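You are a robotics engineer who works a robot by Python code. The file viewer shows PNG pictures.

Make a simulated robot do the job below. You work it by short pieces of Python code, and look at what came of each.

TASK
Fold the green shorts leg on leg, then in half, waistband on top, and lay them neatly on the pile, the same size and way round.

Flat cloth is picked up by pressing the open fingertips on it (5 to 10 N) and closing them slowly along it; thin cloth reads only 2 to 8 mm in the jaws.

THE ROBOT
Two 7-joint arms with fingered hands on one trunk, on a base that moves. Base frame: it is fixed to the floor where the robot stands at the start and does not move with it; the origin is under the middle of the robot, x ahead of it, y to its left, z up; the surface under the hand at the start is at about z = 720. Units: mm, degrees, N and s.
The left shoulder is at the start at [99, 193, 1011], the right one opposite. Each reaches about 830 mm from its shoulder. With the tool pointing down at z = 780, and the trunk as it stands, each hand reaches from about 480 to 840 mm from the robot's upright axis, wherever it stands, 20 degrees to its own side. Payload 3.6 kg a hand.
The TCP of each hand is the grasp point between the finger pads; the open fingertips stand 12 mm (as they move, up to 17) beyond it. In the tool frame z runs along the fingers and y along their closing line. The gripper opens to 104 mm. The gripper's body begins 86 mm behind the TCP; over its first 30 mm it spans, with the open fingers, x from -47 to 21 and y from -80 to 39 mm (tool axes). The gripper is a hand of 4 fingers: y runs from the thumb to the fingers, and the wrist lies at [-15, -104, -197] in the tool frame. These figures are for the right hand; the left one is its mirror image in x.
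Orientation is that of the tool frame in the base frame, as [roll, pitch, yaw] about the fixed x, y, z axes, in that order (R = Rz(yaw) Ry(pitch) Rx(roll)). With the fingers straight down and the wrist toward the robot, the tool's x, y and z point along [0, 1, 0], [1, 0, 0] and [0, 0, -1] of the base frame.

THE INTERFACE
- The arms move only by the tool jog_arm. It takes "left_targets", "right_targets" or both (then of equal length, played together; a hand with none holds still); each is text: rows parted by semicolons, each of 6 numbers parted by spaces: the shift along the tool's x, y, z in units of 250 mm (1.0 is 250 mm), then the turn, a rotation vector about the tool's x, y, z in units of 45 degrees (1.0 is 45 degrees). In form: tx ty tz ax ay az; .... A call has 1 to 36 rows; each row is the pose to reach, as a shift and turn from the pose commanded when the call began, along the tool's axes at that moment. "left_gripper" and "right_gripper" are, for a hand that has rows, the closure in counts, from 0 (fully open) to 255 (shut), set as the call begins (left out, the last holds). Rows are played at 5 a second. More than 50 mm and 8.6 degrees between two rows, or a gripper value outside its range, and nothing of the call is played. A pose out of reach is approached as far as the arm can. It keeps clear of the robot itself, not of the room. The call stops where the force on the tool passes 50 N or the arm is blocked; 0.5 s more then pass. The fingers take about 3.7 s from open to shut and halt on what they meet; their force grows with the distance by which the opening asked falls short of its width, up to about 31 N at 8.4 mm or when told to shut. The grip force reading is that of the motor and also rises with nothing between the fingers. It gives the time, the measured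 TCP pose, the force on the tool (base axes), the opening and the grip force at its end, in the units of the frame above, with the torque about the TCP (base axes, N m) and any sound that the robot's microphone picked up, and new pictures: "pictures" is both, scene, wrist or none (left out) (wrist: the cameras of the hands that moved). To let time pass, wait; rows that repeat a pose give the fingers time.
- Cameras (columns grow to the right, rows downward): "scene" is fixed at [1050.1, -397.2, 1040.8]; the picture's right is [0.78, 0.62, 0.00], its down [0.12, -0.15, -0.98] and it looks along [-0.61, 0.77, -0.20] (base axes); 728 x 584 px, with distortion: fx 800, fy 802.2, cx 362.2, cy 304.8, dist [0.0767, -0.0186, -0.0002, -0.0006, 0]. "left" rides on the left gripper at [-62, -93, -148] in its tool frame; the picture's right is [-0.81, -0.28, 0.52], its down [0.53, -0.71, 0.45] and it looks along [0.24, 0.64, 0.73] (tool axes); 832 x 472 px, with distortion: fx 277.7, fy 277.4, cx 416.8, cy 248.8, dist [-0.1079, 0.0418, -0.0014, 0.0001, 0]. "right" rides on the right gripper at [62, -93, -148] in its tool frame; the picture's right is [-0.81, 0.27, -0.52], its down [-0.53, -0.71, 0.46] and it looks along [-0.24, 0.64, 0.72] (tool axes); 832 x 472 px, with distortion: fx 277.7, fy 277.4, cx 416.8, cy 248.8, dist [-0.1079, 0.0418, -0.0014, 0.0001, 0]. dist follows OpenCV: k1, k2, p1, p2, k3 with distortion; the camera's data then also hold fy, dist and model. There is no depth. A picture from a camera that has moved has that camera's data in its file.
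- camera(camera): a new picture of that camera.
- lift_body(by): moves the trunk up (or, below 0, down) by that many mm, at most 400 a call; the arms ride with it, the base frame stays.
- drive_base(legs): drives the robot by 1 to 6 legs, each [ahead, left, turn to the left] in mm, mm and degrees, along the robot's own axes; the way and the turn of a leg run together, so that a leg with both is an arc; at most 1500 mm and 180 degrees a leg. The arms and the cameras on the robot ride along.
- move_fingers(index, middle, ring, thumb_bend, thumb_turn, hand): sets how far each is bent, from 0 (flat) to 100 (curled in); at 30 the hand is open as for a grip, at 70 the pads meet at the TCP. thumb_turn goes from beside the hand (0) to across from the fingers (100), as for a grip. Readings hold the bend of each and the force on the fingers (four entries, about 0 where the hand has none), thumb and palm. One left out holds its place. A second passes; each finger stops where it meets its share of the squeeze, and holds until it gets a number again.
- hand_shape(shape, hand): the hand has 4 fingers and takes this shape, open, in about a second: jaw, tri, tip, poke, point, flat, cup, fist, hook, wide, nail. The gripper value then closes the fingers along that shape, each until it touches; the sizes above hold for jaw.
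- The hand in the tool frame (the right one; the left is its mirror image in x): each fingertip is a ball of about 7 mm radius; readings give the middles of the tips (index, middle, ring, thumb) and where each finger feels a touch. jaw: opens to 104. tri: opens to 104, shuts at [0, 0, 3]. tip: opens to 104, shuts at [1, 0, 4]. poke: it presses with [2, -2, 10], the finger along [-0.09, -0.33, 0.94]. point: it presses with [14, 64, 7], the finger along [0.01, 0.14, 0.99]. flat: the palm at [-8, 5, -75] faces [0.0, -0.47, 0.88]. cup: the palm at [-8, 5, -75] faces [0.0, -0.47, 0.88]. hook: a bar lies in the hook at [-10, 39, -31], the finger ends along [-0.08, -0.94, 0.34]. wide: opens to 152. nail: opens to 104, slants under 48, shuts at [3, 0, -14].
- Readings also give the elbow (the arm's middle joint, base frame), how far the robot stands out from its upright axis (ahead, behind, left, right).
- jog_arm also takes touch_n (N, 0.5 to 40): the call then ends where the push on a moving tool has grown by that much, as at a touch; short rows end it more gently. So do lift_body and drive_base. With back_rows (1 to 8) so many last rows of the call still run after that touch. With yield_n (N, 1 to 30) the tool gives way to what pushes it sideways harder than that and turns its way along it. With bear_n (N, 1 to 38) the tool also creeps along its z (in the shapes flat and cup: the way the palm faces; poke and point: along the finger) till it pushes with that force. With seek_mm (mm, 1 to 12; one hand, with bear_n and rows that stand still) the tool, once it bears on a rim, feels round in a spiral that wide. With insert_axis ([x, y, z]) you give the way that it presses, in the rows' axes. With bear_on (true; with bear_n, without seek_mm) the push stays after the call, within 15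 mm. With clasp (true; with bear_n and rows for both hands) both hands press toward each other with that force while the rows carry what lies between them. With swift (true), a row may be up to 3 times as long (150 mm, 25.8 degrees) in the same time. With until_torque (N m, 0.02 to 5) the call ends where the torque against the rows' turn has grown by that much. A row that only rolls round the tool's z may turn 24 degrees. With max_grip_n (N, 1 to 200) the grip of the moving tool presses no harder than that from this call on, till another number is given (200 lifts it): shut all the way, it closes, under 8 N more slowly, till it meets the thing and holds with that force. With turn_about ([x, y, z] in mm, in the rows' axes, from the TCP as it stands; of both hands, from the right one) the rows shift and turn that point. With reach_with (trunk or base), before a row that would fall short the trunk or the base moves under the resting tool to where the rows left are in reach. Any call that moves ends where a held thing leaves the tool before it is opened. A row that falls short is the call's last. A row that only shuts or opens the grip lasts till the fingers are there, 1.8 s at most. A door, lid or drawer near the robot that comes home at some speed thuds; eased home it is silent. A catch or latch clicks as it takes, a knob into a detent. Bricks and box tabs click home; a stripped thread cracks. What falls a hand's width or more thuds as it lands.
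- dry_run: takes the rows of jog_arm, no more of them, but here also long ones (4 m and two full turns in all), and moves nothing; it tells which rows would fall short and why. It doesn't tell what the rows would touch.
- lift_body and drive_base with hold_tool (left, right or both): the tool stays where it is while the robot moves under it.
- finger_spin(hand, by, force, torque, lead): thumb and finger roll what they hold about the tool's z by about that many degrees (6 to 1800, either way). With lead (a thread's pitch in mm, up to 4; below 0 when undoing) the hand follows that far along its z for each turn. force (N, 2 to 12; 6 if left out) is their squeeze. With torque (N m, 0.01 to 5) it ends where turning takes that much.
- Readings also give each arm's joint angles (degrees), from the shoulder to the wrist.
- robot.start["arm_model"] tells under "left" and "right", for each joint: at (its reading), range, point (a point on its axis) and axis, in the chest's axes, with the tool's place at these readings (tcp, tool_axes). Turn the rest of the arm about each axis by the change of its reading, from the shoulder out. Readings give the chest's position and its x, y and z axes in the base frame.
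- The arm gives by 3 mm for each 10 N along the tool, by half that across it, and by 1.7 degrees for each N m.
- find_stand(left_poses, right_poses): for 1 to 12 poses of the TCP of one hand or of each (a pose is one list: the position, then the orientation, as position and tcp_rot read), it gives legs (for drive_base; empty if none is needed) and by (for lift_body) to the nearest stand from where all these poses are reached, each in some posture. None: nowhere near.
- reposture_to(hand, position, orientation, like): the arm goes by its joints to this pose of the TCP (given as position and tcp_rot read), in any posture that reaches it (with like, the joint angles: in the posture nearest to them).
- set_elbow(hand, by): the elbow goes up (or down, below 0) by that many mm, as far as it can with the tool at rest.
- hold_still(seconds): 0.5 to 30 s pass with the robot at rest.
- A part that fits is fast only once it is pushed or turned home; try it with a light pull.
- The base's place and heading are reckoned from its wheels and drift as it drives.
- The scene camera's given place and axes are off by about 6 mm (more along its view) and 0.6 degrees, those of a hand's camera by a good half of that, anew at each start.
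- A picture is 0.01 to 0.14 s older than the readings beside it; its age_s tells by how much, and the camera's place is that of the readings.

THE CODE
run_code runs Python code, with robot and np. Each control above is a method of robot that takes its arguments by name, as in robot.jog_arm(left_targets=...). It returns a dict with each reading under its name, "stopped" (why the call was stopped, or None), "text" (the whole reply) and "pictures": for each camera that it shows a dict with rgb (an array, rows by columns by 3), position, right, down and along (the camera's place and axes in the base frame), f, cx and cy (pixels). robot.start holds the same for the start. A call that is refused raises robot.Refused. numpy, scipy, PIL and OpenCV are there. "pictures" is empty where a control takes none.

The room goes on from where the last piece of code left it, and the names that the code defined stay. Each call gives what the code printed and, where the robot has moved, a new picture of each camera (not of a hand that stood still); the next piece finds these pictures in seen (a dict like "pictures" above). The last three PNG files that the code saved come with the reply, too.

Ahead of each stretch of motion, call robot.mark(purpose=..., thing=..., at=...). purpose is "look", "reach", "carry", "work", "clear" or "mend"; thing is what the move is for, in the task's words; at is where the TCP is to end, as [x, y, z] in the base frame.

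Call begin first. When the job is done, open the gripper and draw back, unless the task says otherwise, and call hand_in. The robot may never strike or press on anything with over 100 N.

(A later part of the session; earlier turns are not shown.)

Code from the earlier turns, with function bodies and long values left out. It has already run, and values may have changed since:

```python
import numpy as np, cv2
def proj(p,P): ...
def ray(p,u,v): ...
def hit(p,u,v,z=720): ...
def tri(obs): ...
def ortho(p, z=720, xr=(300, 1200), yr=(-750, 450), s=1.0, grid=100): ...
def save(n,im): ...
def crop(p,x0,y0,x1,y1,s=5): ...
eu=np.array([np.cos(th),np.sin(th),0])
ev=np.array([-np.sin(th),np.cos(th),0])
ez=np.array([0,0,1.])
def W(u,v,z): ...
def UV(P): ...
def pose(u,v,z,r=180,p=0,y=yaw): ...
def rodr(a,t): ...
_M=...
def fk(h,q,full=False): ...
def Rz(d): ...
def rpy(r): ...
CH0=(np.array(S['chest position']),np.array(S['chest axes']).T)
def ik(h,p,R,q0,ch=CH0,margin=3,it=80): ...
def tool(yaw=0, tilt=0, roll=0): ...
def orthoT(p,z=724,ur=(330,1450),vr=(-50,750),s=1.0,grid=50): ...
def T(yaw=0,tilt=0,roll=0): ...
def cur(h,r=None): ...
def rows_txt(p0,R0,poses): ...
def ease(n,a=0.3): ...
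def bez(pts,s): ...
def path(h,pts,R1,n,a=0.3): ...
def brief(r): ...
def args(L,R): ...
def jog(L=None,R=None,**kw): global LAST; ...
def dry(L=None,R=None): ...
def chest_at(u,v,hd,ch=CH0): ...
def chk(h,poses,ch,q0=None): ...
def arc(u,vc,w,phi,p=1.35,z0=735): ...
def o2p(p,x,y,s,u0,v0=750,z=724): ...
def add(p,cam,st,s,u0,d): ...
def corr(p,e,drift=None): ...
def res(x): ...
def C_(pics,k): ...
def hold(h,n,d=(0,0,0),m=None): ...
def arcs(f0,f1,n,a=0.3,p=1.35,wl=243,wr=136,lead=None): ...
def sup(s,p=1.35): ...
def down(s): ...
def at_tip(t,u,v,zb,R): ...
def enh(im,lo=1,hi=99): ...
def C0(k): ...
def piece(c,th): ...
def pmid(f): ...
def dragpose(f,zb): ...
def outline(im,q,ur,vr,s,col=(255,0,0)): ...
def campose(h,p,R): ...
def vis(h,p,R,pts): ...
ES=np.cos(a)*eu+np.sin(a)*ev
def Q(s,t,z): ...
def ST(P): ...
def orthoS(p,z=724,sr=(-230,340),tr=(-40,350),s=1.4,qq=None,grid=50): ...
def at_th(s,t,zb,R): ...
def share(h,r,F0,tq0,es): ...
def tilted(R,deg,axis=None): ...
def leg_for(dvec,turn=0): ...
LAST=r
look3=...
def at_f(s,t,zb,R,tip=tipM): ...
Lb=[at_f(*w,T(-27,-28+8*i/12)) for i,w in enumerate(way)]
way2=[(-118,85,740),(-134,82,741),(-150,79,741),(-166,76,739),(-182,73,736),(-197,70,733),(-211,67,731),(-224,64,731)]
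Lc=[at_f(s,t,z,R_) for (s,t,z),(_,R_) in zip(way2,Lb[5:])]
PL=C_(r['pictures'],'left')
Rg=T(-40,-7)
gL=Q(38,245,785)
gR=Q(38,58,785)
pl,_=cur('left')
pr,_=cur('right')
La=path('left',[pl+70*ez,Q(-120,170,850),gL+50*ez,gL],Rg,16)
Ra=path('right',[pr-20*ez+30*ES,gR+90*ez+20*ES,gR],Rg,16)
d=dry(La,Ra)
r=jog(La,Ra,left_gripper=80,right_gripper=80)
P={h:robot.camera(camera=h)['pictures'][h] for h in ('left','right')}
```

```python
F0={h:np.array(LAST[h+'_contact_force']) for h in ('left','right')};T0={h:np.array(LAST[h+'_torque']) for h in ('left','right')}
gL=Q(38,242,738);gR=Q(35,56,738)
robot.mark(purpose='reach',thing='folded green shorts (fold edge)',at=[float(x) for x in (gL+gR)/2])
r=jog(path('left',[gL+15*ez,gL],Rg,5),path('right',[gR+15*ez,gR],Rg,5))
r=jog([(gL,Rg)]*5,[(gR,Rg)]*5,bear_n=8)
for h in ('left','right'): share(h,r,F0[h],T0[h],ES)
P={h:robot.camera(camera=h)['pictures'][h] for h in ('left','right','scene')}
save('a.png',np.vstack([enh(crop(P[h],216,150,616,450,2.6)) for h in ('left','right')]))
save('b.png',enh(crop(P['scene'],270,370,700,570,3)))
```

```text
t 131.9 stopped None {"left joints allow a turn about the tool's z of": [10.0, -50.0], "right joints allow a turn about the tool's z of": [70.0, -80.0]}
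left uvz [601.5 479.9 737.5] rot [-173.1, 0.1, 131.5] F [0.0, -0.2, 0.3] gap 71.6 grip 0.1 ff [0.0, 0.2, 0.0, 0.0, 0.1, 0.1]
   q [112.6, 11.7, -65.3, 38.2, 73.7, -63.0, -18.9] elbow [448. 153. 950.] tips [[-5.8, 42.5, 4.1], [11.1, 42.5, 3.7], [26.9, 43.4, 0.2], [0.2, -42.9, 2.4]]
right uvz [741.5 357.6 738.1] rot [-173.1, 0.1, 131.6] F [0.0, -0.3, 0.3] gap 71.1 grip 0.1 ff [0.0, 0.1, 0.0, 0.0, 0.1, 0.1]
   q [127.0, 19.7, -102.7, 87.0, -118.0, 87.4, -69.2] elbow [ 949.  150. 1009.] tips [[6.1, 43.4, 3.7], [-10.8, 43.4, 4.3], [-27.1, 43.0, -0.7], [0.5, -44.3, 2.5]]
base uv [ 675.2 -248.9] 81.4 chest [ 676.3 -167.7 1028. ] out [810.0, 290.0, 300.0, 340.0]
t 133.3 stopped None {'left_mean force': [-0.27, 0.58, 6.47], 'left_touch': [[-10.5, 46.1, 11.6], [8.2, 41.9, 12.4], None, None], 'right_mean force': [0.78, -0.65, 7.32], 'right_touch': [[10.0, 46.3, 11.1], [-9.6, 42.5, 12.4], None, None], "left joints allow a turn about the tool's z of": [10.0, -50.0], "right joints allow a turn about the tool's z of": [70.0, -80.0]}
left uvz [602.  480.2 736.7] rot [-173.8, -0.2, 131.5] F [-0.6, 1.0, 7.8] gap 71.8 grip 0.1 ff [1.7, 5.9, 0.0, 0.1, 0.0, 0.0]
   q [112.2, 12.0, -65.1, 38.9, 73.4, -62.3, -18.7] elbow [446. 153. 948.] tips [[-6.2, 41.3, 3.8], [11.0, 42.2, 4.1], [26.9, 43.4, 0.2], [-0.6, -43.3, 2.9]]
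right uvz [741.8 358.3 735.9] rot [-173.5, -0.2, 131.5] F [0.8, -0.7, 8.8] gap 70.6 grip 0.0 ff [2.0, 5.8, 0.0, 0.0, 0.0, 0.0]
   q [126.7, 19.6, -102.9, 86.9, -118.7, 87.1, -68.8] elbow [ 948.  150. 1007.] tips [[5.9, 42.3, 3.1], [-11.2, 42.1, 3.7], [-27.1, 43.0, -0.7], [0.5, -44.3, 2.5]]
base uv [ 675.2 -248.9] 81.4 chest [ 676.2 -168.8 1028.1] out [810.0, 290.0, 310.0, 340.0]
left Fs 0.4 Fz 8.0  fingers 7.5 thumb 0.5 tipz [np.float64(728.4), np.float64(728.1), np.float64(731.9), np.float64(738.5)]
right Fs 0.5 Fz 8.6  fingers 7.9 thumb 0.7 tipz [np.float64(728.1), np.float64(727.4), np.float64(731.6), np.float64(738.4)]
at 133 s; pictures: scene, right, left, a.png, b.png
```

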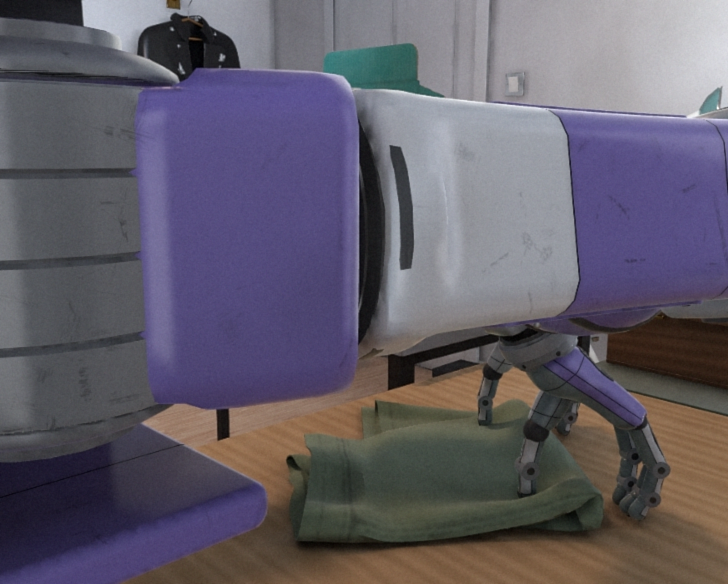

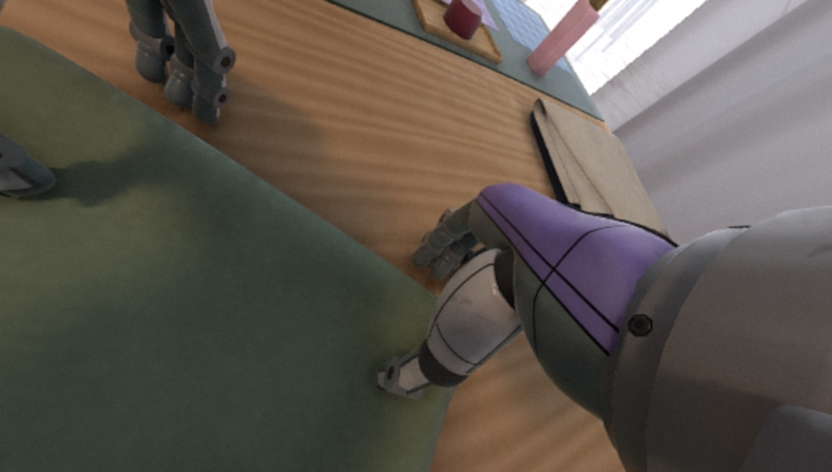

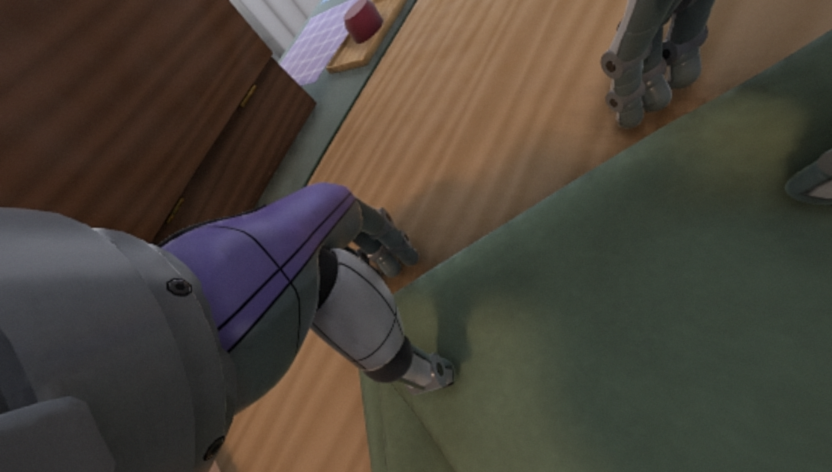

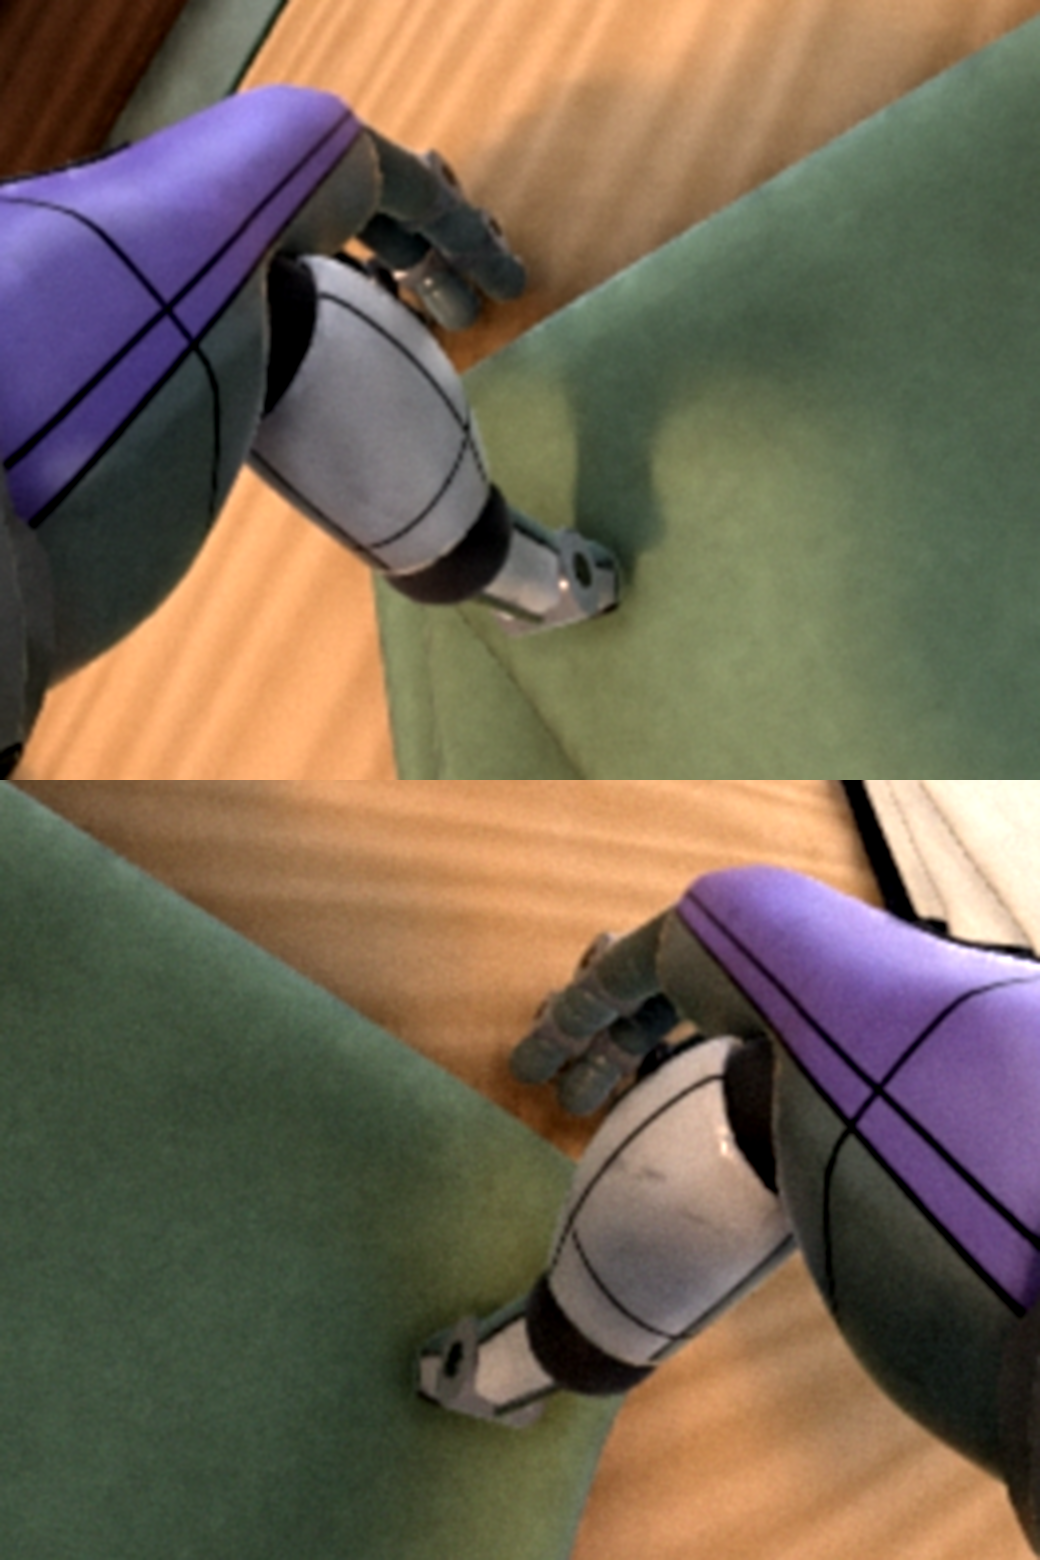

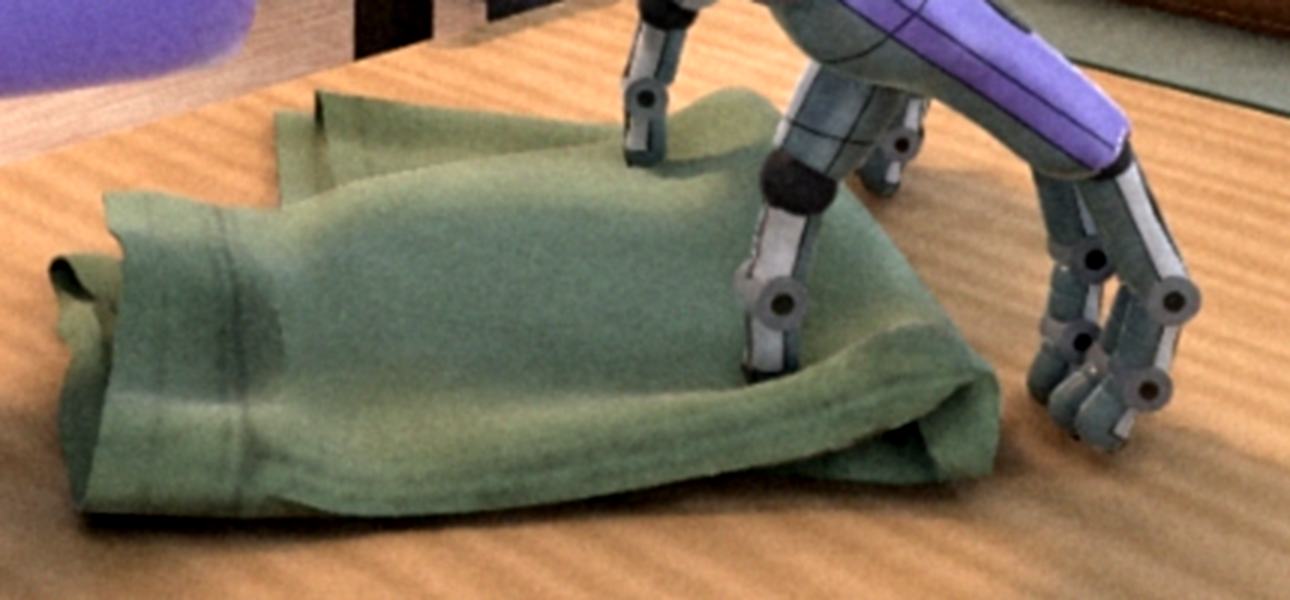

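```python
pl,_=cur('left');pr,_=cur('right')
tl=[-5.8,-6,-6.3,-6.9,-7.6,-8.3,-9.1,-9.8,-10,-10,-10,-10,-10,-10,-10,-10]
sh=[min(31,2.8*(i+1)) for i in range(16)]
Lg=[(pl-ES*s_,T(-40,t_-0.6)) for s_,t_ in zip(sh,tl)];Rg_=[(pr-ES*s_,T(-40,t_-0.6)) for s_,t_ in zip(sh,tl)]
robot.mark(purpose='work',thing='folded green shorts (pinch the fold edge)',at=[float(x) for x in (Lg[-1][0]+Rg_[-1][0])/2])
r=jog(Lg,Rg_,bear_n=8,left_gripper=255,right_gripper=255)
P={h:robot.camera(camera=h)['pictures'][h] for h in ('left','right','scene')}
save('a.png',np.vstack([enh(crop(P['left'],330,30,832,420,2.2)),enh(crop(P['right'],0,30,502,420,2.2))]))
save('b.png',enh(crop(P['scene'],270,370,700,570,3)))
```

```text
t 137.1 stopped None {'left_mean force': [1.76, 0.13, 7.58], 'right_mean force': [1.39, 1.35, 5.95], "left joints allow a turn about the tool's z of": [10.0, -50.0], "right joints allow a turn about the tool's z of": [70.0, -80.0]}
left uvz [581.1 455.2 737.3] rot [-168.7, 0.0, 131.3] F [-0.1, -2.0, 9.7] gap 10.1 grip 31.1 ff [0.1, 0.1, 0.1, 0.2, 0.0, 0.1]
   q [111.6, 16.5, -66.2, 46.9, 72.3, -68.5, -14.4] elbow [422. 148. 945.] tips [[-7.2, 10.9, 4.1], [10.8, 8.6, 2.9], [27.1, 6.8, -0.9], [0.3, -12.7, 2.5]]
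right uvz [720.9 333.7 733.9] rot [-168.9, -0.6, 131.6] F [1.0, 1.6, 6.2] gap 12.0 grip 10.4 ff [0.0, 0.0, 0.0, 0.1, 0.0, 0.0]
   q [125.9, 19.5, -100.9, 89.5, -115.4, 87.8, -67.0] elbow [ 947.  150. 1004.] tips [[6.3, 6.1, 4.5], [-10.5, 13.2, 4.4], [-27.8, 0.8, -0.1], [1.0, -23.8, 2.7]]
base uv [ 675.1 -249. ] 81.4 chest [ 676.4 -168.9 1028.1] out [770.0, 290.0, 330.0, 340.0]
at 138 s; pictures: scene, right, left, a.png, b.png
```

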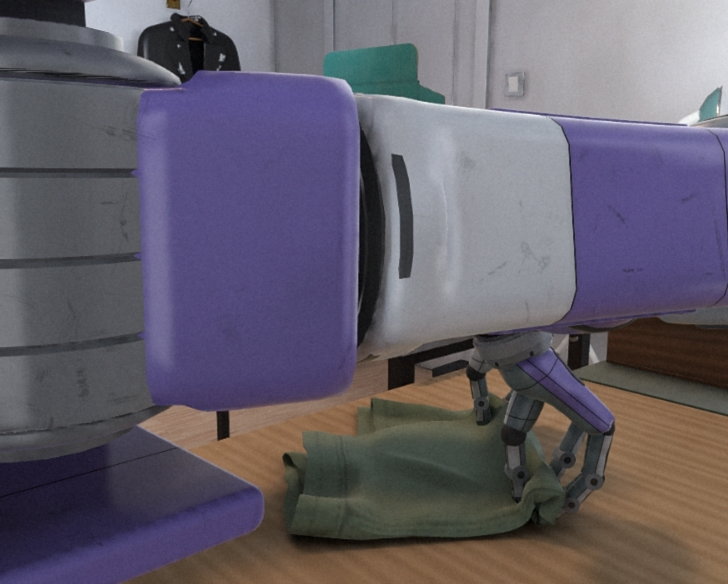

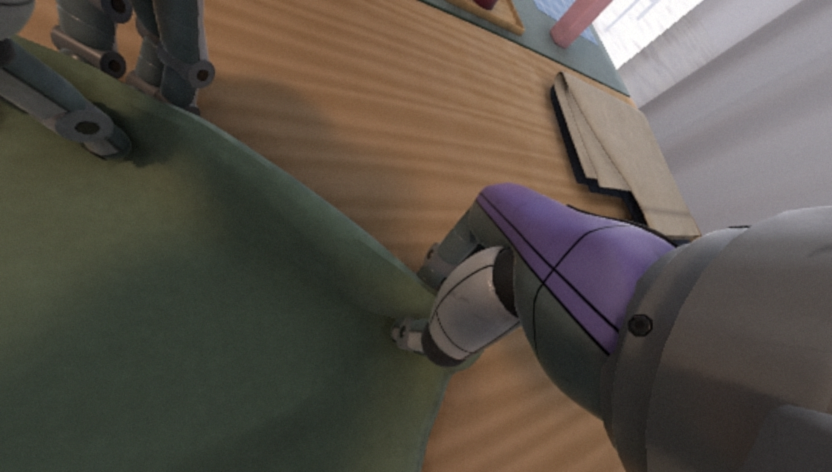

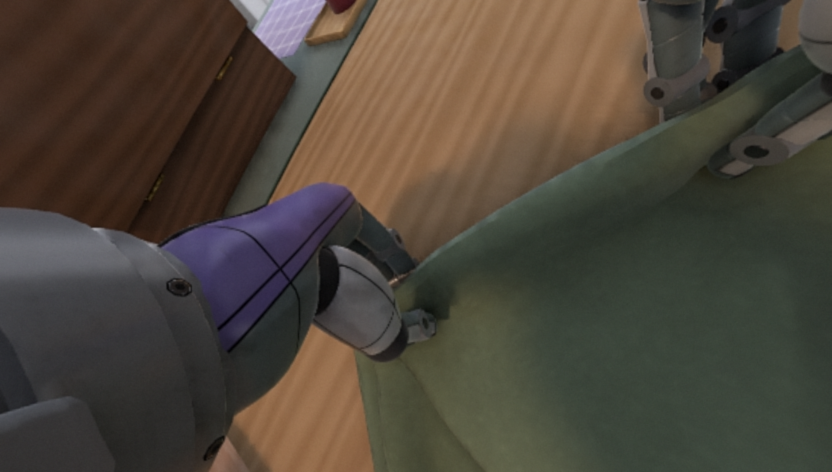

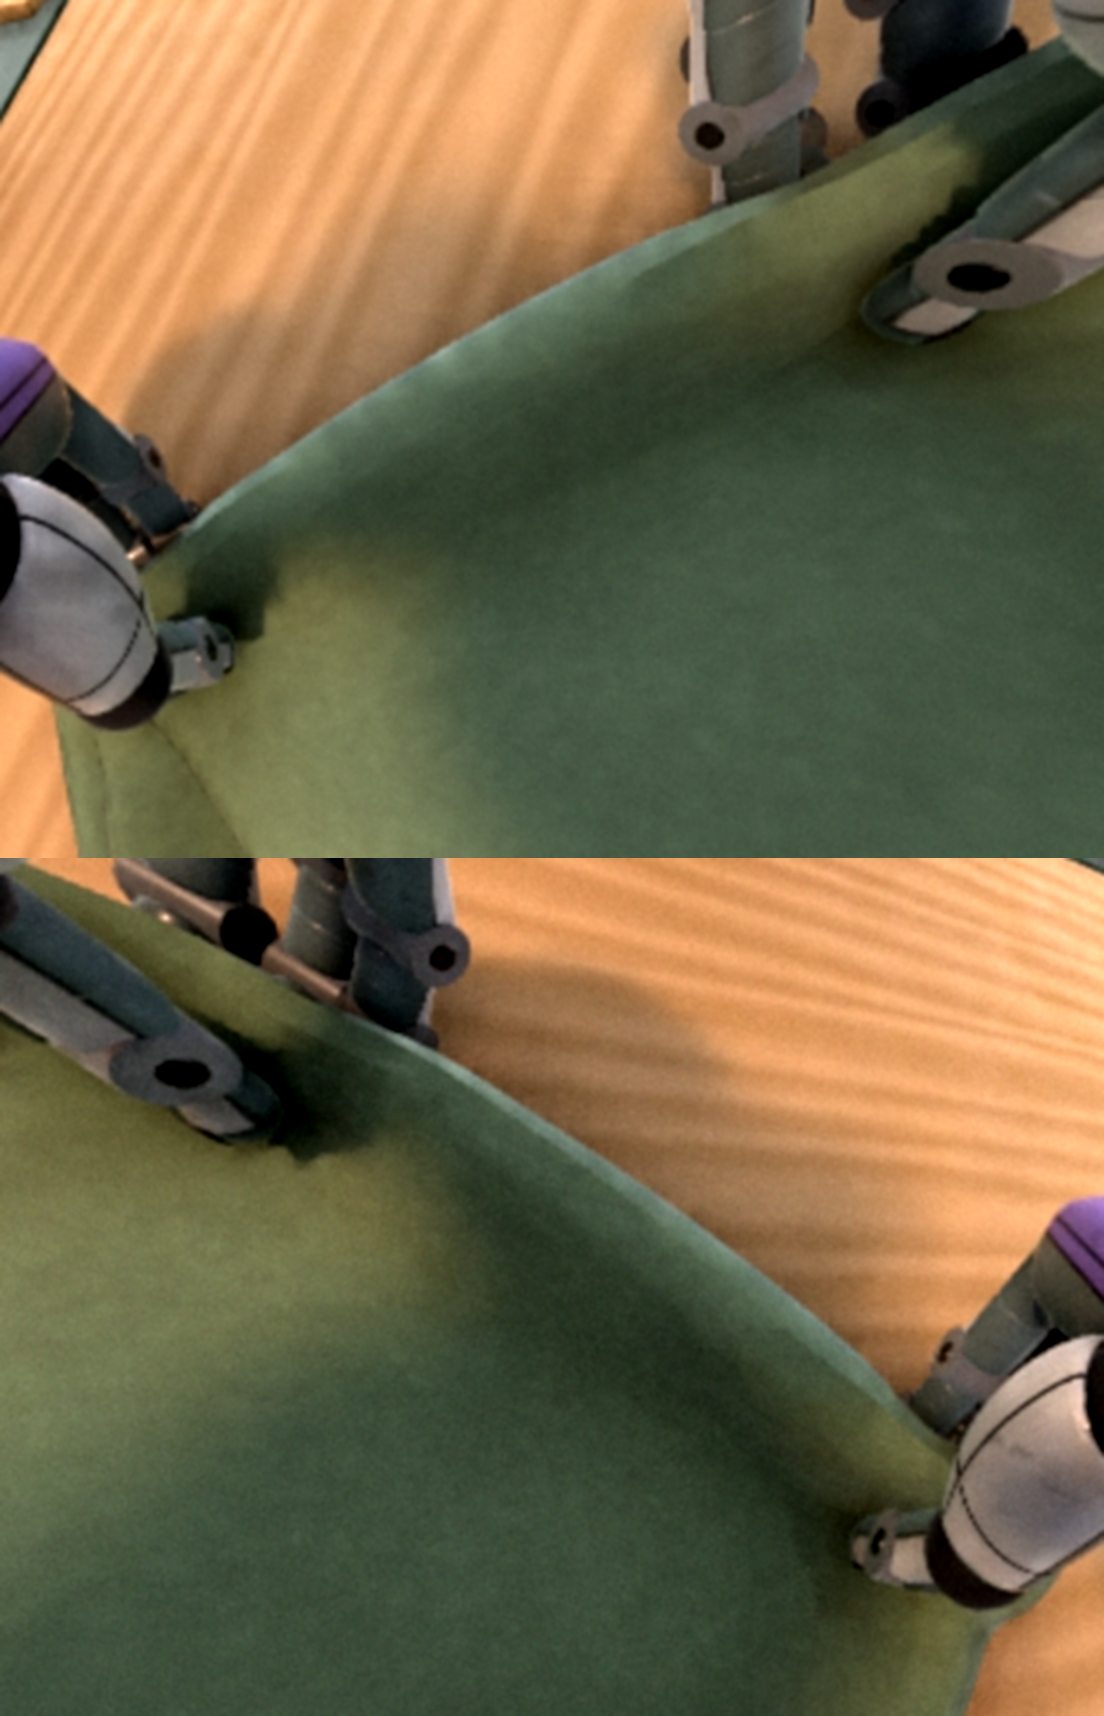

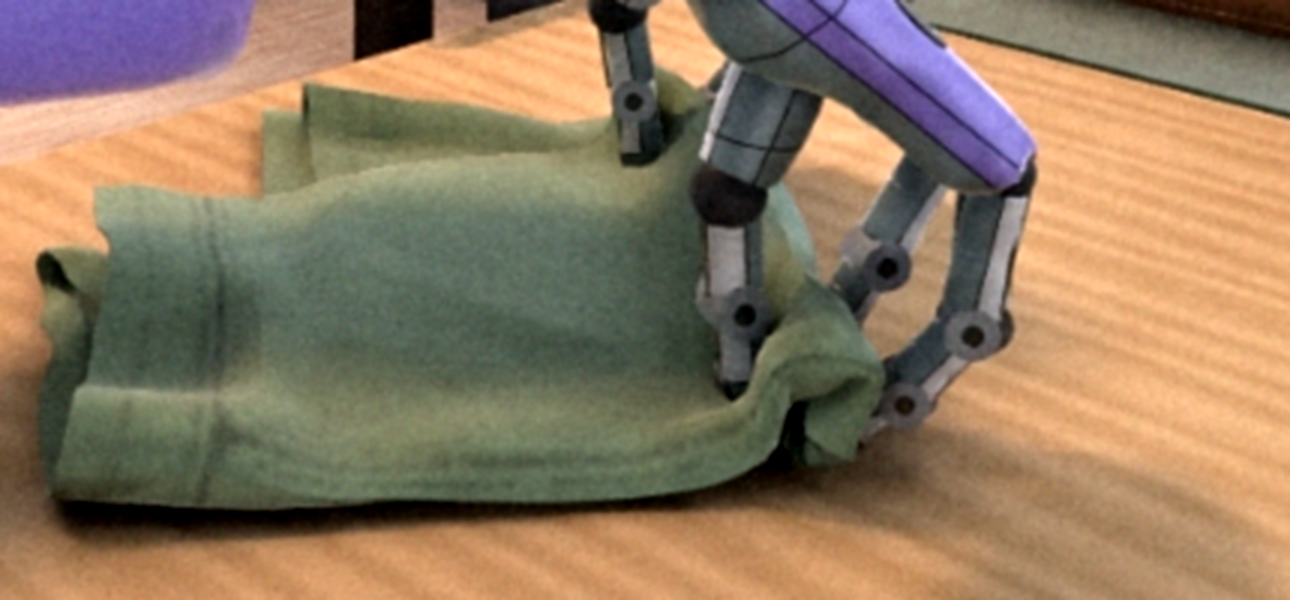

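```python
pl,Rl=cur('left');pr,Rr=cur('right')
dz=[1,4,10,20,34,50,66,80,90]
Lu=[(pl+ez*z_-ES*z_*0.2,T(-40,-10)) for z_ in dz];Ru=[(pr+ez*(z_*(1+3/90))-ES*z_*0.2,T(-40,-10)) for z_ in dz]
robot.mark(purpose='carry',thing='folded green shorts',at=[float(x) for x in (Lu[-1][0]+Ru[-1][0])/2])
r=jog(Lu,Ru)
P={h:robot.camera(camera=h)['pictures'][h] for h in ('left','right','scene')}
save('a.png',np.vstack([enh(crop(P['left'],330,30,832,420,2.2)),enh(crop(P['right'],0,30,502,420,2.2))]))
save('b.png',enh(crop(P['scene'],250,300,700,570,3)))
```

```text
t 140.0 stopped None {"left joints allow a turn about the tool's z of": [30.0, -50.0], "right joints allow a turn about the tool's z of": [80.0, -90.0]}
left uvz [568.9 441.4 821.5] rot [-169.7, 0.2, 131.8] F [0.6, -1.0, -1.2] gap 0.0 grip 31.0 ff [0.0, 0.0, 0.1, 0.1, 0.1, 0.1]
   q [116.5, 22.7, -62.8, 59.0, 73.1, -77.6, -8.1] elbow [389. 145. 974.] tips [[-6.1, 9.3, 5.0], [13.4, 6.1, 3.7], [27.9, 1.2, 1.4], [0.0, -12.1, 2.3]]
right uvz [708.4 320.6 823.1] rot [-169.7, 0.7, 131.6] F [-1.0, 0.4, -0.8] gap 0.0 grip 30.8 ff [0.0, 0.0, 0.1, 0.1, 0.0, 0.0]
   q [134.2, 18.4, -95.5, 92.5, -107.8, 97.6, -67.8] elbow [ 941.  150. 1051.] tips [[5.7, 4.7, 3.6], [-12.2, 3.9, 1.7], [-27.7, 3.5, 0.9], [0.9, -14.2, 2.3]]
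base uv [ 675.2 -248.9] 81.4 chest [ 676.2 -167.5 1027.9] out [760.0, 290.0, 370.0, 320.0]
at 140 s; pictures: scene, right, left, a.png, b.png
```

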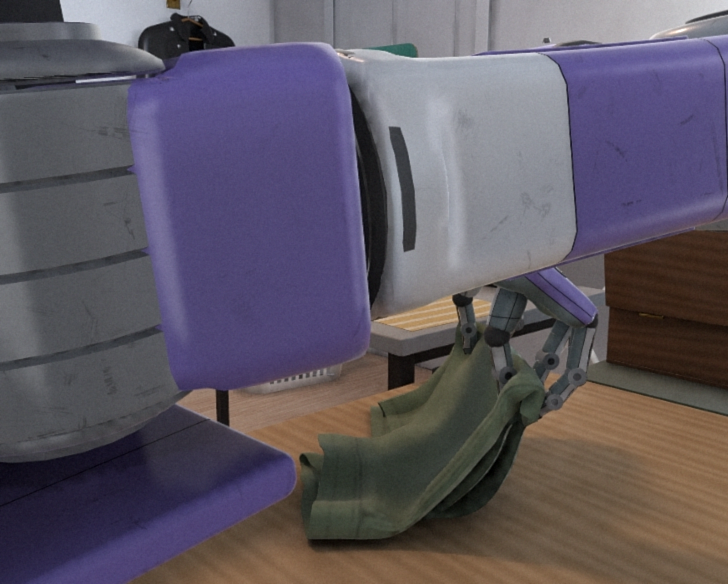

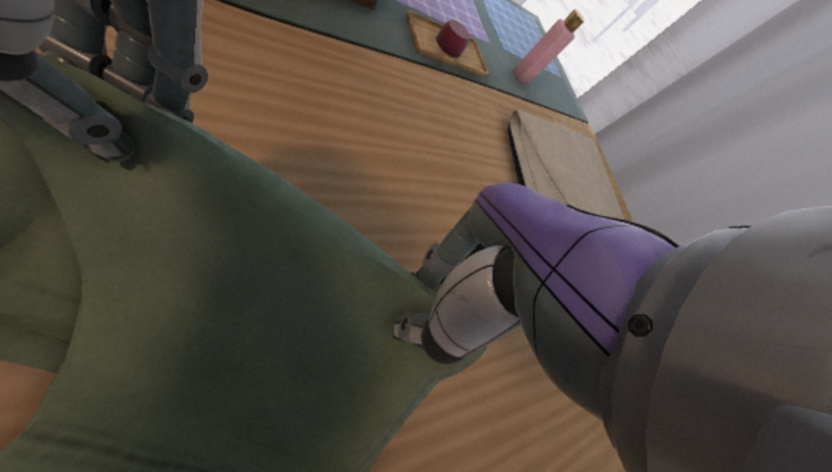

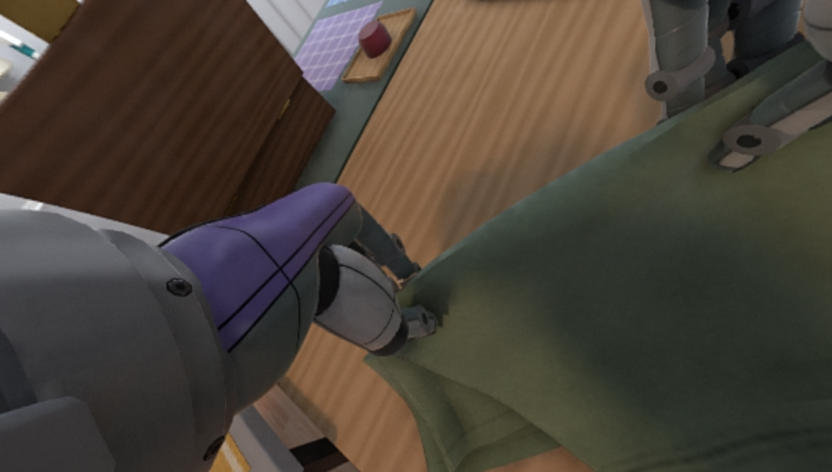

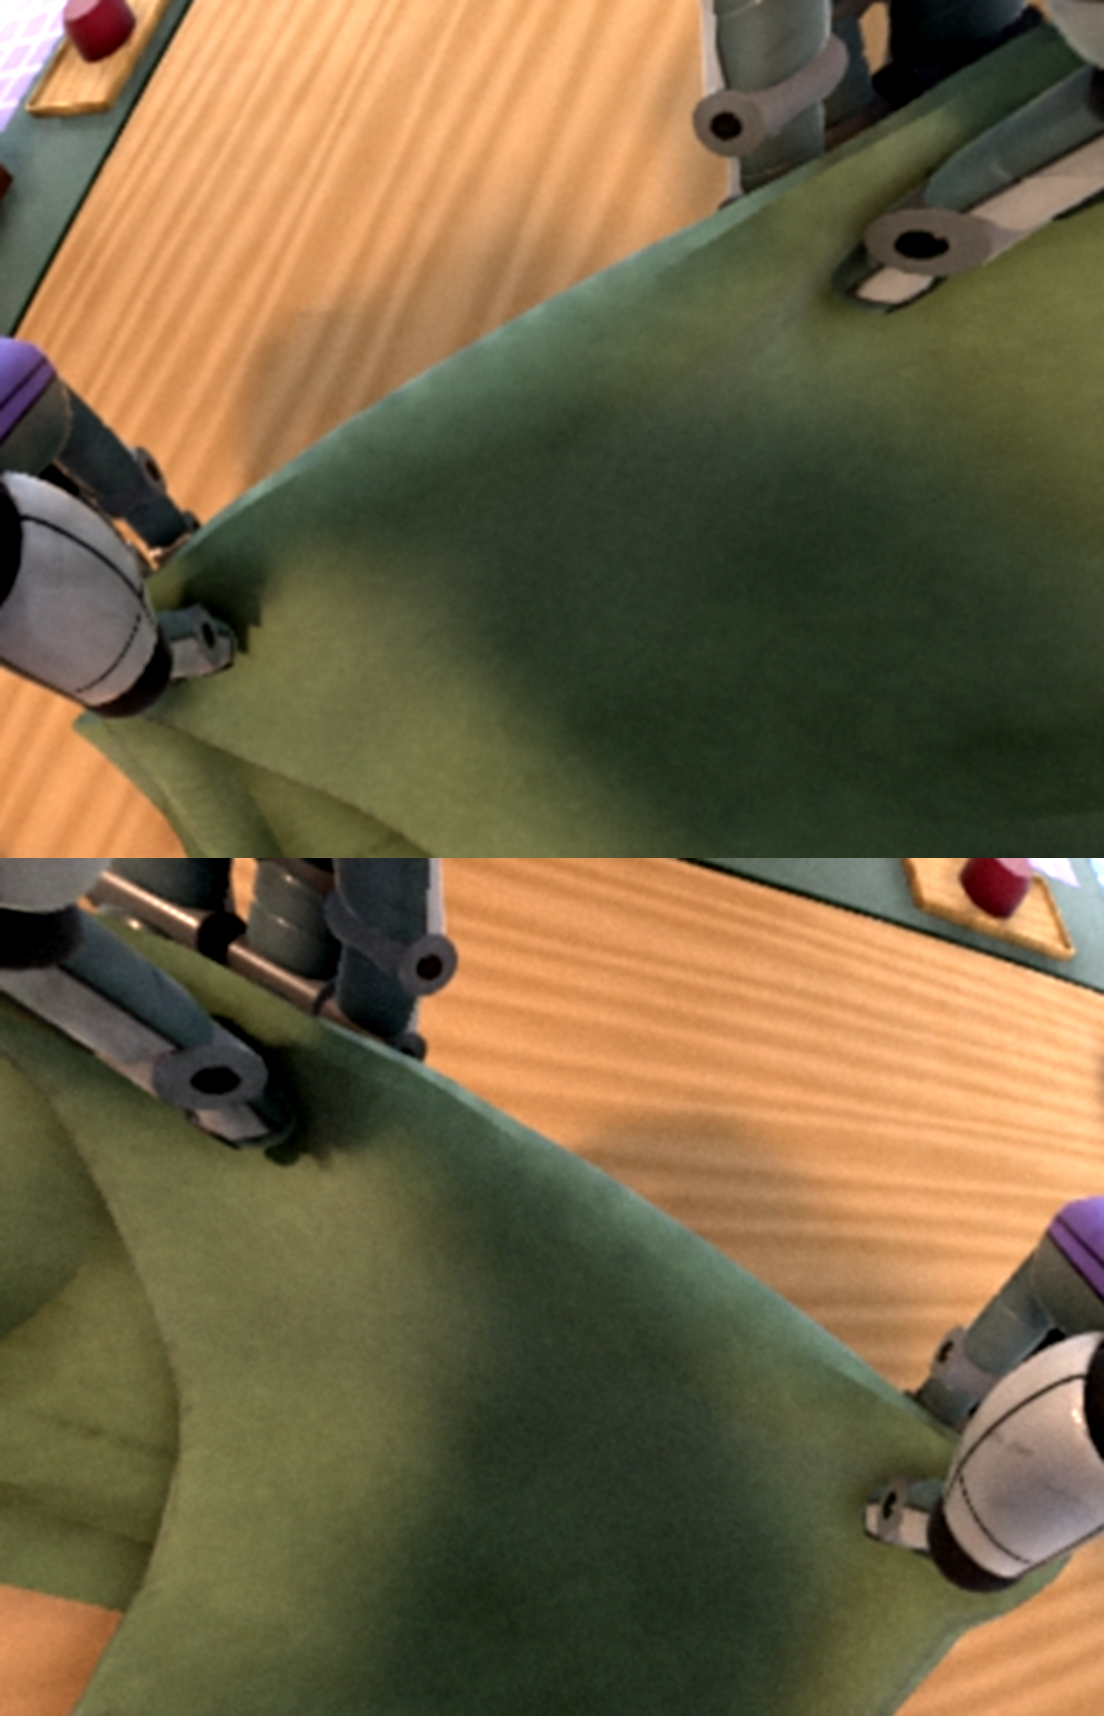

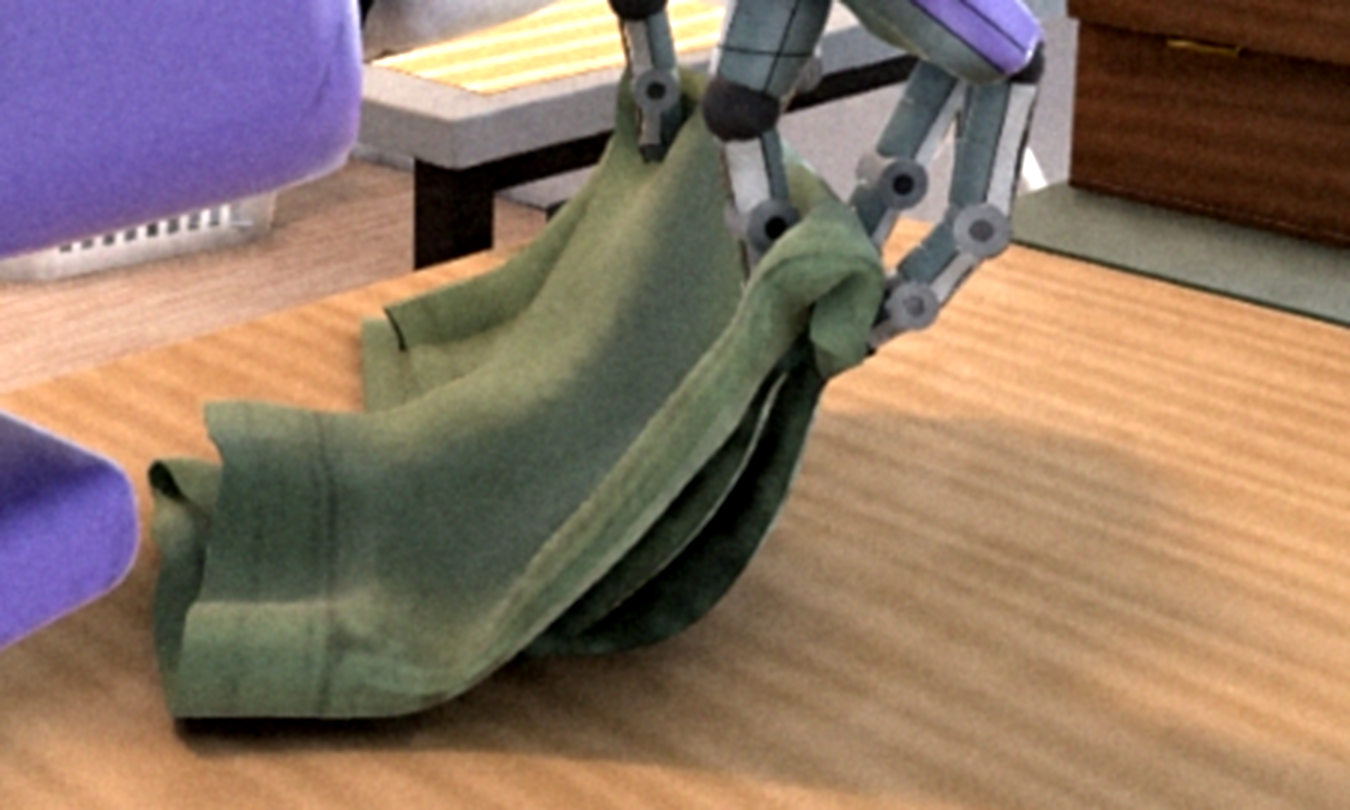

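```python
for h in ('left','right'): print(h,_M[h][5].tolist())
print(LAST['trunk travel left (down, up)'])
pl,_=cur('left');pr,_=cur('right');SP=np.linalg.norm(pl-pr);print(SP,ST(pl),ST(pr))
CHn=(np.array(LAST['chest position']),np.array(LAST['chest axes']).T)
# pile frame: origin at centre-fold / fold corner
def pair(u,v,z,yaw,tilt,sp=SP):
    et=Rz(yaw)@(-eu);c=W(u,v,z);R_=T(yaw,tilt)
    return (c+et*sp/2,R_),(c-et*sp/2,R_)
def chest_shift(du,dv,turn=0):
    b=np.array([*LAST['robot x, y, heading'][:2],0]);return (b+du*eu+dv*ev+Rz(turn)@(CHn[0]-b),Rz(turn)@CHn[1])
for bu,bv,turn in [(1050,-145,0),(1100,-145,0),(1150,-145,0),(1060,-145,-8)]:
    print('base',bu,bv,turn)
    ch=chest_shift(bu-675.2,bv+248.9,turn)
    seq=[pair(1155,350,1020,-4.3,15),pair(1157,380,960,-4.3,10),pair(1165,480,860,-4.3,0),pair(1172,575,757,-4.3,-10)]
    chk('left',[s[0] for s in seq],ch);chk('right',[s[1] for s in seq],ch)
```

```text
left [[-66.0, 170.0], [-23.0, 147.0], [-147.0, 147.0], [2.0, 144.0], [-164.0, 164.0], [-115.0, 115.0], [-172.0, 172.0]]
right [[-66.0, 170.0], [-23.0, 147.0], [-147.0, 147.0], [2.0, 144.0], [-164.0, 164.0], [-115.0, 115.0], [-172.0, 172.0]]
[-243.0, 293.0]
184.5173704560089 [-11.9 242.  821.5] [-14.9  57.6 823.1]
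base 1050 -145 0
left [1063.  357. 1020.] err 0.0 [ 134.   20.  -62.  120.   55. -112.   79.] [ 776.  251. 1066.]
left [1065.  387.  960.] err 0.1 [ 128.   22.  -67.  116.   52. -106.   76.] [ 771.  254. 1030.]
left [1073.  487.  860.] err 0.0 [120.  16. -73.  88.  49. -88.  62.] [798. 259. 987.]
left [1080.  582.  757.] err 0.1 [119.  -8. -73.  26.  57. -66.  31.] [929. 256. 979.]
right [1247.  343. 1020.] err 0.1 [ 158.   63.  -85.  133. -108.   89. -107.] [1510.   92. 1102.]
right [1249.  373.  960.] err 0.1 [ 150.   62.  -90.  130. -113.   84. -108.] [1508.  107. 1083.]
right [1257.  473.  860.] err 0.0 [ 138.   51.  -97.  103. -115.   70. -119.] [1470.  165. 1054.]
right [1264.  568.  757.] err 0.1 [ 126.   31.  -98.   60. -103.   60. -142.] [1382.  232. 1007.]
base 1100 -145 0
left [1063.  357. 1020.] err 0.1 [ 131.   29.  -58.  125.   57. -112.   74.] [ 781.  238. 1051.]
left [1065.  387.  960.] err 0.1 [ 124.   30.  -62.  121.   53. -105.   72.] [ 777.  238. 1015.]
left [1073.  487.  860.] err 0.0 [117.  24. -69.  93.  49. -88.  58.] [808. 247. 975.]
left [1080.  582.  757.] err 0.1 [116.   4. -71.  41.  55. -70.  33.] [918. 262. 964.]
right [1247.  343. 1020.] err 0.0 [ 157.   53.  -85.  133. -108.   93.  -99.] [1527.  130. 1124.]
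right [1249.  373.  960.] err 0.1 [ 150.   53.  -90.  129. -114.   87. -100.] [1526.  145. 1098.]
right [1257.  473.  860.] err 0.0 [ 138.   44.  -96.  103. -116.   73. -112.] [1493.  190. 1057.]
right [1264.  568.  757.] err 0.1 [ 126.   26.  -98.   60. -105.   62. -137.] [1406.  244. 1006.]
base 1150 -145 0
left [1063.  357. 1020.] err 0.0 [ 129.   39.  -55.  129.   60. -108.   70.] [ 784.  212. 1043.]
left [1065.  387.  960.] err 0.1 [ 122.   39.  -59.  125.   55. -102.   67.] [ 782.  212. 1009.]
left [1073.  487.  860.] err 0.0 [115.  31. -66.  97.  51. -87.  54.] [820. 231. 971.]
left [1080.  582.  757.] err 0.0 [114.  12. -69.  48.  55. -71.  31.] [924. 259. 957.]
right [1247.  343. 1020.] err 0.0 [ 157.   43.  -84.  130. -109.   96.  -92.] [1536.  164. 1142.]
right [1249.  373.  960.] err 0.1 [ 150.   43.  -90.  127. -114.   91.  -93.] [1537.  179. 1111.]
right [1257.  473.  860.] err 0.0 [ 137.   37.  -96.  101. -117.   76. -107.] [1509.  214. 1060.]
right [1264.  568.  757.] err 0.1 [ 126.   20.  -97.   58. -107.   63. -132.] [1425.  254. 1004.]
base 1060 -145 -8
left [1063.  357. 1020.] err 0.0 [ 138.   34.  -65.  127.   62. -112.   83.] [ 773.  265. 1080.]
left [1065.  387.  960.] err 0.1 [ 131.   35.  -69.  124.   57. -105.   81.] [ 766.  268. 1044.]
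left [1073.  487.  860.] err 0.0 [122.  31. -75.  98.  53. -88.  66.] [788. 277. 997.]
left [1080.  582.  757.] err 0.2 [117.  14. -78.  52.  58. -71.  43.] [879. 289. 968.]
right [1247.  343. 1020.] err 0.0 [ 155.   50.  -85.  128. -109.   86. -105.] [1513.   84. 1122.]
right [1249.  373.  960.] err 0.1 [ 148.   49.  -89.  124. -114.   81. -106.] [1508.  103. 1098.]
right [1257.  473.  860.] err 0.1 [ 136.   37.  -96.   96. -114.   69. -120.] [1466.  160. 1056.]
right [1264.  568.  757.] err 0.0 [ 124.   14.  -95.   45. -101.   60. -149.] [1357.  223.  999.]
at 140 s; pictures: none, as the robot has not moved
```

```python
def scan(bu,bv,turn,seq,dzc=0):
    ch=chest_shift(bu-675.2,bv+248.9,turn);ch=(ch[0]+dzc*ez,ch[1]);out=[]
    for k,h in enumerate(('left','right')):
        q_=np.array(LAST[h+'_joint angles']);E=[];U=[];J4=[];J6=[]
        for s_ in seq:
            q_,e,el=ik(h,s_[k][0],s_[k][1],q_,ch);E.append(e);U.append(UV(el)[0]);J4.append(q_[3]);J6.append(abs(q_[5]))
        out.append('%s err %.0f elbowU %.0f J4 %.0f..%.0f J6 %.0f'%(h,max(E),max(U),min(J4),max(J4),max(J6)))
    print(bu,bv,turn,'|',' | '.join(out))
seq=[pair(1155,345,1010,-4.3,15),pair(1157,380,960,-4.3,10),pair(1165,480,860,-4.3,0),pair(1172,575,757,-4.3,-8)]
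for bu in (850,900,950,1000):
    for bv in (-145,-115):
        for turn in (0,-10,-20,-30):
            scan(bu,bv,turn,seq)
```

```text
850 -145 0 | left err 68 elbowU 794 J4 27..86 J6 110 | right err 12 elbowU 1357 J4 47..120 J6 75
850 -145 -10 | left err 65 elbowU 861 J4 5..95 J6 111 | right err 26 elbowU 1367 J4 38..116 J6 69
850 -145 -20 | left err 8 elbowU 869 J4 19..104 J6 112 | right err 43 elbowU 1366 J4 30..110 J6 64
850 -145 -30 | left err 0 elbowU 830 J4 46..113 J6 111 | right err 64 elbowU 1357 J4 24..103 J6 61
850 -115 0 | left err 54 elbowU 794 J4 30..90 J6 112 | right err 1 elbowU 1357 J4 55..125 J6 78
850 -115 -10 | left err 55 elbowU 861 J4 7..99 J6 112 | right err 10 elbowU 1369 J4 46..121 J6 71
850 -115 -20 | left err 0 elbowU 835 J4 37..108 J6 111 | right err 27 elbowU 1371 J4 36..116 J6 65
850 -115 -30 | left err 0 elbowU 808 J4 59..116 J6 112 | right err 47 elbowU 1364 J4 28..109 J6 62
900 -145 0 | left err 42 elbowU 844 J4 23..97 J6 112 | right err 0 elbowU 1405 J4 49..127 J6 78
900 -145 -10 | left err 17 elbowU 875 J4 20..106 J6 111 | right err 9 elbowU 1412 J4 36..122 J6 72
900 -145 -20 | left err 0 elbowU 848 J4 40..114 J6 112 | right err 28 elbowU 1409 J4 28..115 J6 67
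900 -145 -30 | left err 0 elbowU 821 J4 60..122 J6 111 | right err 51 elbowU 1398 J4 22..108 J6 64
900 -115 0 | left err 25 elbowU 844 J4 27..102 J6 112 | right err 0 elbowU 1407 J4 63..131 J6 81
900 -115 -10 | left err 0 elbowU 860 J4 30..110 J6 112 | right err 0 elbowU 1416 J4 48..127 J6 74
900 -115 -20 | left err 0 elbowU 819 J4 56..118 J6 111 | right err 11 elbowU 1415 J4 34..121 J6 69
900 -115 -30 | left err 0 elbowU 804 J4 71..125 J6 112 | right err 32 elbowU 1406 J4 26..114 J6 65
950 -145 0 | left err 21 elbowU 894 J4 16..107 J6 112 | right err 0 elbowU 1449 J4 56..131 J6 81
950 -145 -10 | left err 0 elbowU 881 J4 30..115 J6 111 | right err 0 elbowU 1452 J4 36..126 J6 76
950 -145 -20 | left err 0 elbowU 837 J4 55..123 J6 112 | right err 18 elbowU 1447 J4 24..119 J6 71
950 -145 -30 | left err 0 elbowU 820 J4 70..130 J6 112 | right err 42 elbowU 1435 J4 19..111 J6 67
950 -115 0 | left err 4 elbowU 894 J4 20..111 J6 112 | right err 0 elbowU 1453 J4 69..136 J6 84
950 -115 -10 | left err 0 elbowU 838 J4 50..119 J6 112 | right err 0 elbowU 1458 J4 55..131 J6 78
950 -115 -20 | left err 0 elbowU 815 J4 67..126 J6 111 | right err 0 elbowU 1455 J4 31..125 J6 73
950 -115 -30 | left err 0 elbowU 806 J4 80..134 J6 112 | right err 22 elbowU 1444 J4 22..118 J6 69
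1000 -145 0 | left err 7 elbowU 922 J4 18..115 J6 112 | right err 0 elbowU 1486 J4 61..134 J6 85
1000 -145 -10 | left err 0 elbowU 864 J4 47..123 J6 111 | right err 0 elbowU 1486 J4 42..128 J6 80
1000 -145 -20 | left err 0 elbowU 836 J4 65..130 J6 112 | right err 18 elbowU 1478 J4 22..121 J6 75
1000 -145 -30 | left err 0 elbowU 824 J4 77..137 J6 112 | right err 54 elbowU 1466 J4 8..113 J6 71
1000 -115 0 | left err 0 elbowU 871 J4 41..120 J6 111 | right err 0 elbowU 1491 J4 73..139 J6 88
1000 -115 -10 | left err 0 elbowU 834 J4 61..127 J6 112 | right err 0 elbowU 1493 J4 59..134 J6 82
1000 -115 -20 | left err 0 elbowU 816 J4 76..134 J6 111 | right err 0 elbowU 1487 J4 38..127 J6 77
1000 -115 -30 | left err 0 elbowU 810 J4 86..141 J6 112 | right err 16 elbowU 1476 J4 17..120 J6 73
at 140 s; pictures: none, as the robot has not moved
```

```python
def nullscan(h,p,R_,q0,ch):
    q_,e,el=ik(h,p,R_,q0,ch);res=[(q_,e,el)]
    for sg in (1,-1):
        qq=q_.copy();prev=None
        for i in range(14):
            a,B,pts,axs=fk(h,qq,True);J=np.vstack([np.cross(axs,a-pts).T,200*axs.T]);n=np.linalg.svd(J)[2][-1]
            if prev is None: n=n*sg*np.sign(n[1])
            elif n@prev<0:n=-n
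            prev=n;q2,e,el=ik(h,p,R_,qq+12*n,ch)
            if e>1 or np.linalg.norm(q2-qq)<2:break
            qq=q2;res.append((qq,e,el))
    res.sort(key=lambda x:x[2][2])
    for q_,e,el in res[::2]: print('  ',q_.round(),UV(el).round())
for bu,bv,turn in [(1000,-145,-8)]:
    ch=chest_shift(bu-675.2,bv+248.9,turn)
    for s_ in seq[::3]+[seq[2]]:
        print(UV(s_[1][0]).round());nullscan('right',*s_[1],LAST['right_joint angles'],ch)
PR=C_(P,'right')
save('a.png',enh(crop(P['right'],450,0,832,300,3.4)))
print(UV(PR['position']))
```

```text
[1247.  338. 1010.]
   [ 108.   43.  -29.  130. -125.  112. -130.] [1440.  124.  963.]
   [ 114.   49.  -37.  130. -121.  106. -126.] [1459.  106.  989.]
   [ 126.   56.  -53.  130. -116.   96. -121.] [1477.   78. 1029.]
   [ 140.   60.  -69.  130. -112.   88. -117.] [1485.   56. 1064.]
   [ 154.   62.  -86.  130. -109.   81. -114.] [1486.   36. 1096.]
   [ 167.   62. -101.  130. -107.   75. -112.] [1483.   21. 1123.]
[1264.  568.  757.]
   [ 103.   11.  -32.   47. -151.   77. -169.] [1290.  207.  913.]
   [ 106.   14.  -43.   47. -142.   74. -165.] [1304.  206.  924.]
   [ 111.   18.  -60.   47. -128.   70. -160.] [1321.  206.  946.]
   [ 117.   20.  -77.   47. -115.   64. -156.] [1330.  207.  970.]
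   [ 124.   21.  -94.   47. -101.   57. -154.] [1332.  209.  996.]
   [ 130.   20. -111.   47.  -87.   51. -153.] [1327.  212. 1021.]
   [ 136.   17. -127.   47.  -71.   45. -155.] [1316.  215. 1043.]
   [ 140.   13. -142.   47.  -55.   39. -159.] [1300.  219. 1061.]
[1257.  473.  860.]
   [  89.   13.  -14.   95. -161.  105. -167.] [1305.  170.  850.]
   [  92.   22.  -25.   95. -150.  101. -157.] [1346.  163.  870.]
   [  99.   31.  -38.   95. -139.   94. -148.] [1386.  154.  904.]
   [ 108.   38.  -54.   95. -130.   86. -140.] [1414.  147.  945.]
   [ 118.   43.  -70.   95. -122.   78. -134.] [1430.  140.  988.]
   [ 130.   44.  -87.   95. -115.   70. -130.] [1435.  136. 1031.]
   [ 142.   43. -104.   95. -108.   61. -126.] [1432.  132. 1074.]
   [ 154.   40. -121.   95. -102.   51. -123.] [1418.  130. 1118.]
   [ 164.   33. -137.   95.  -94.   41. -121.] [1392.  129. 1160.]
[617.67656686 312.9946225  983.655274  ]
at 140 s; pictures: a.png
```

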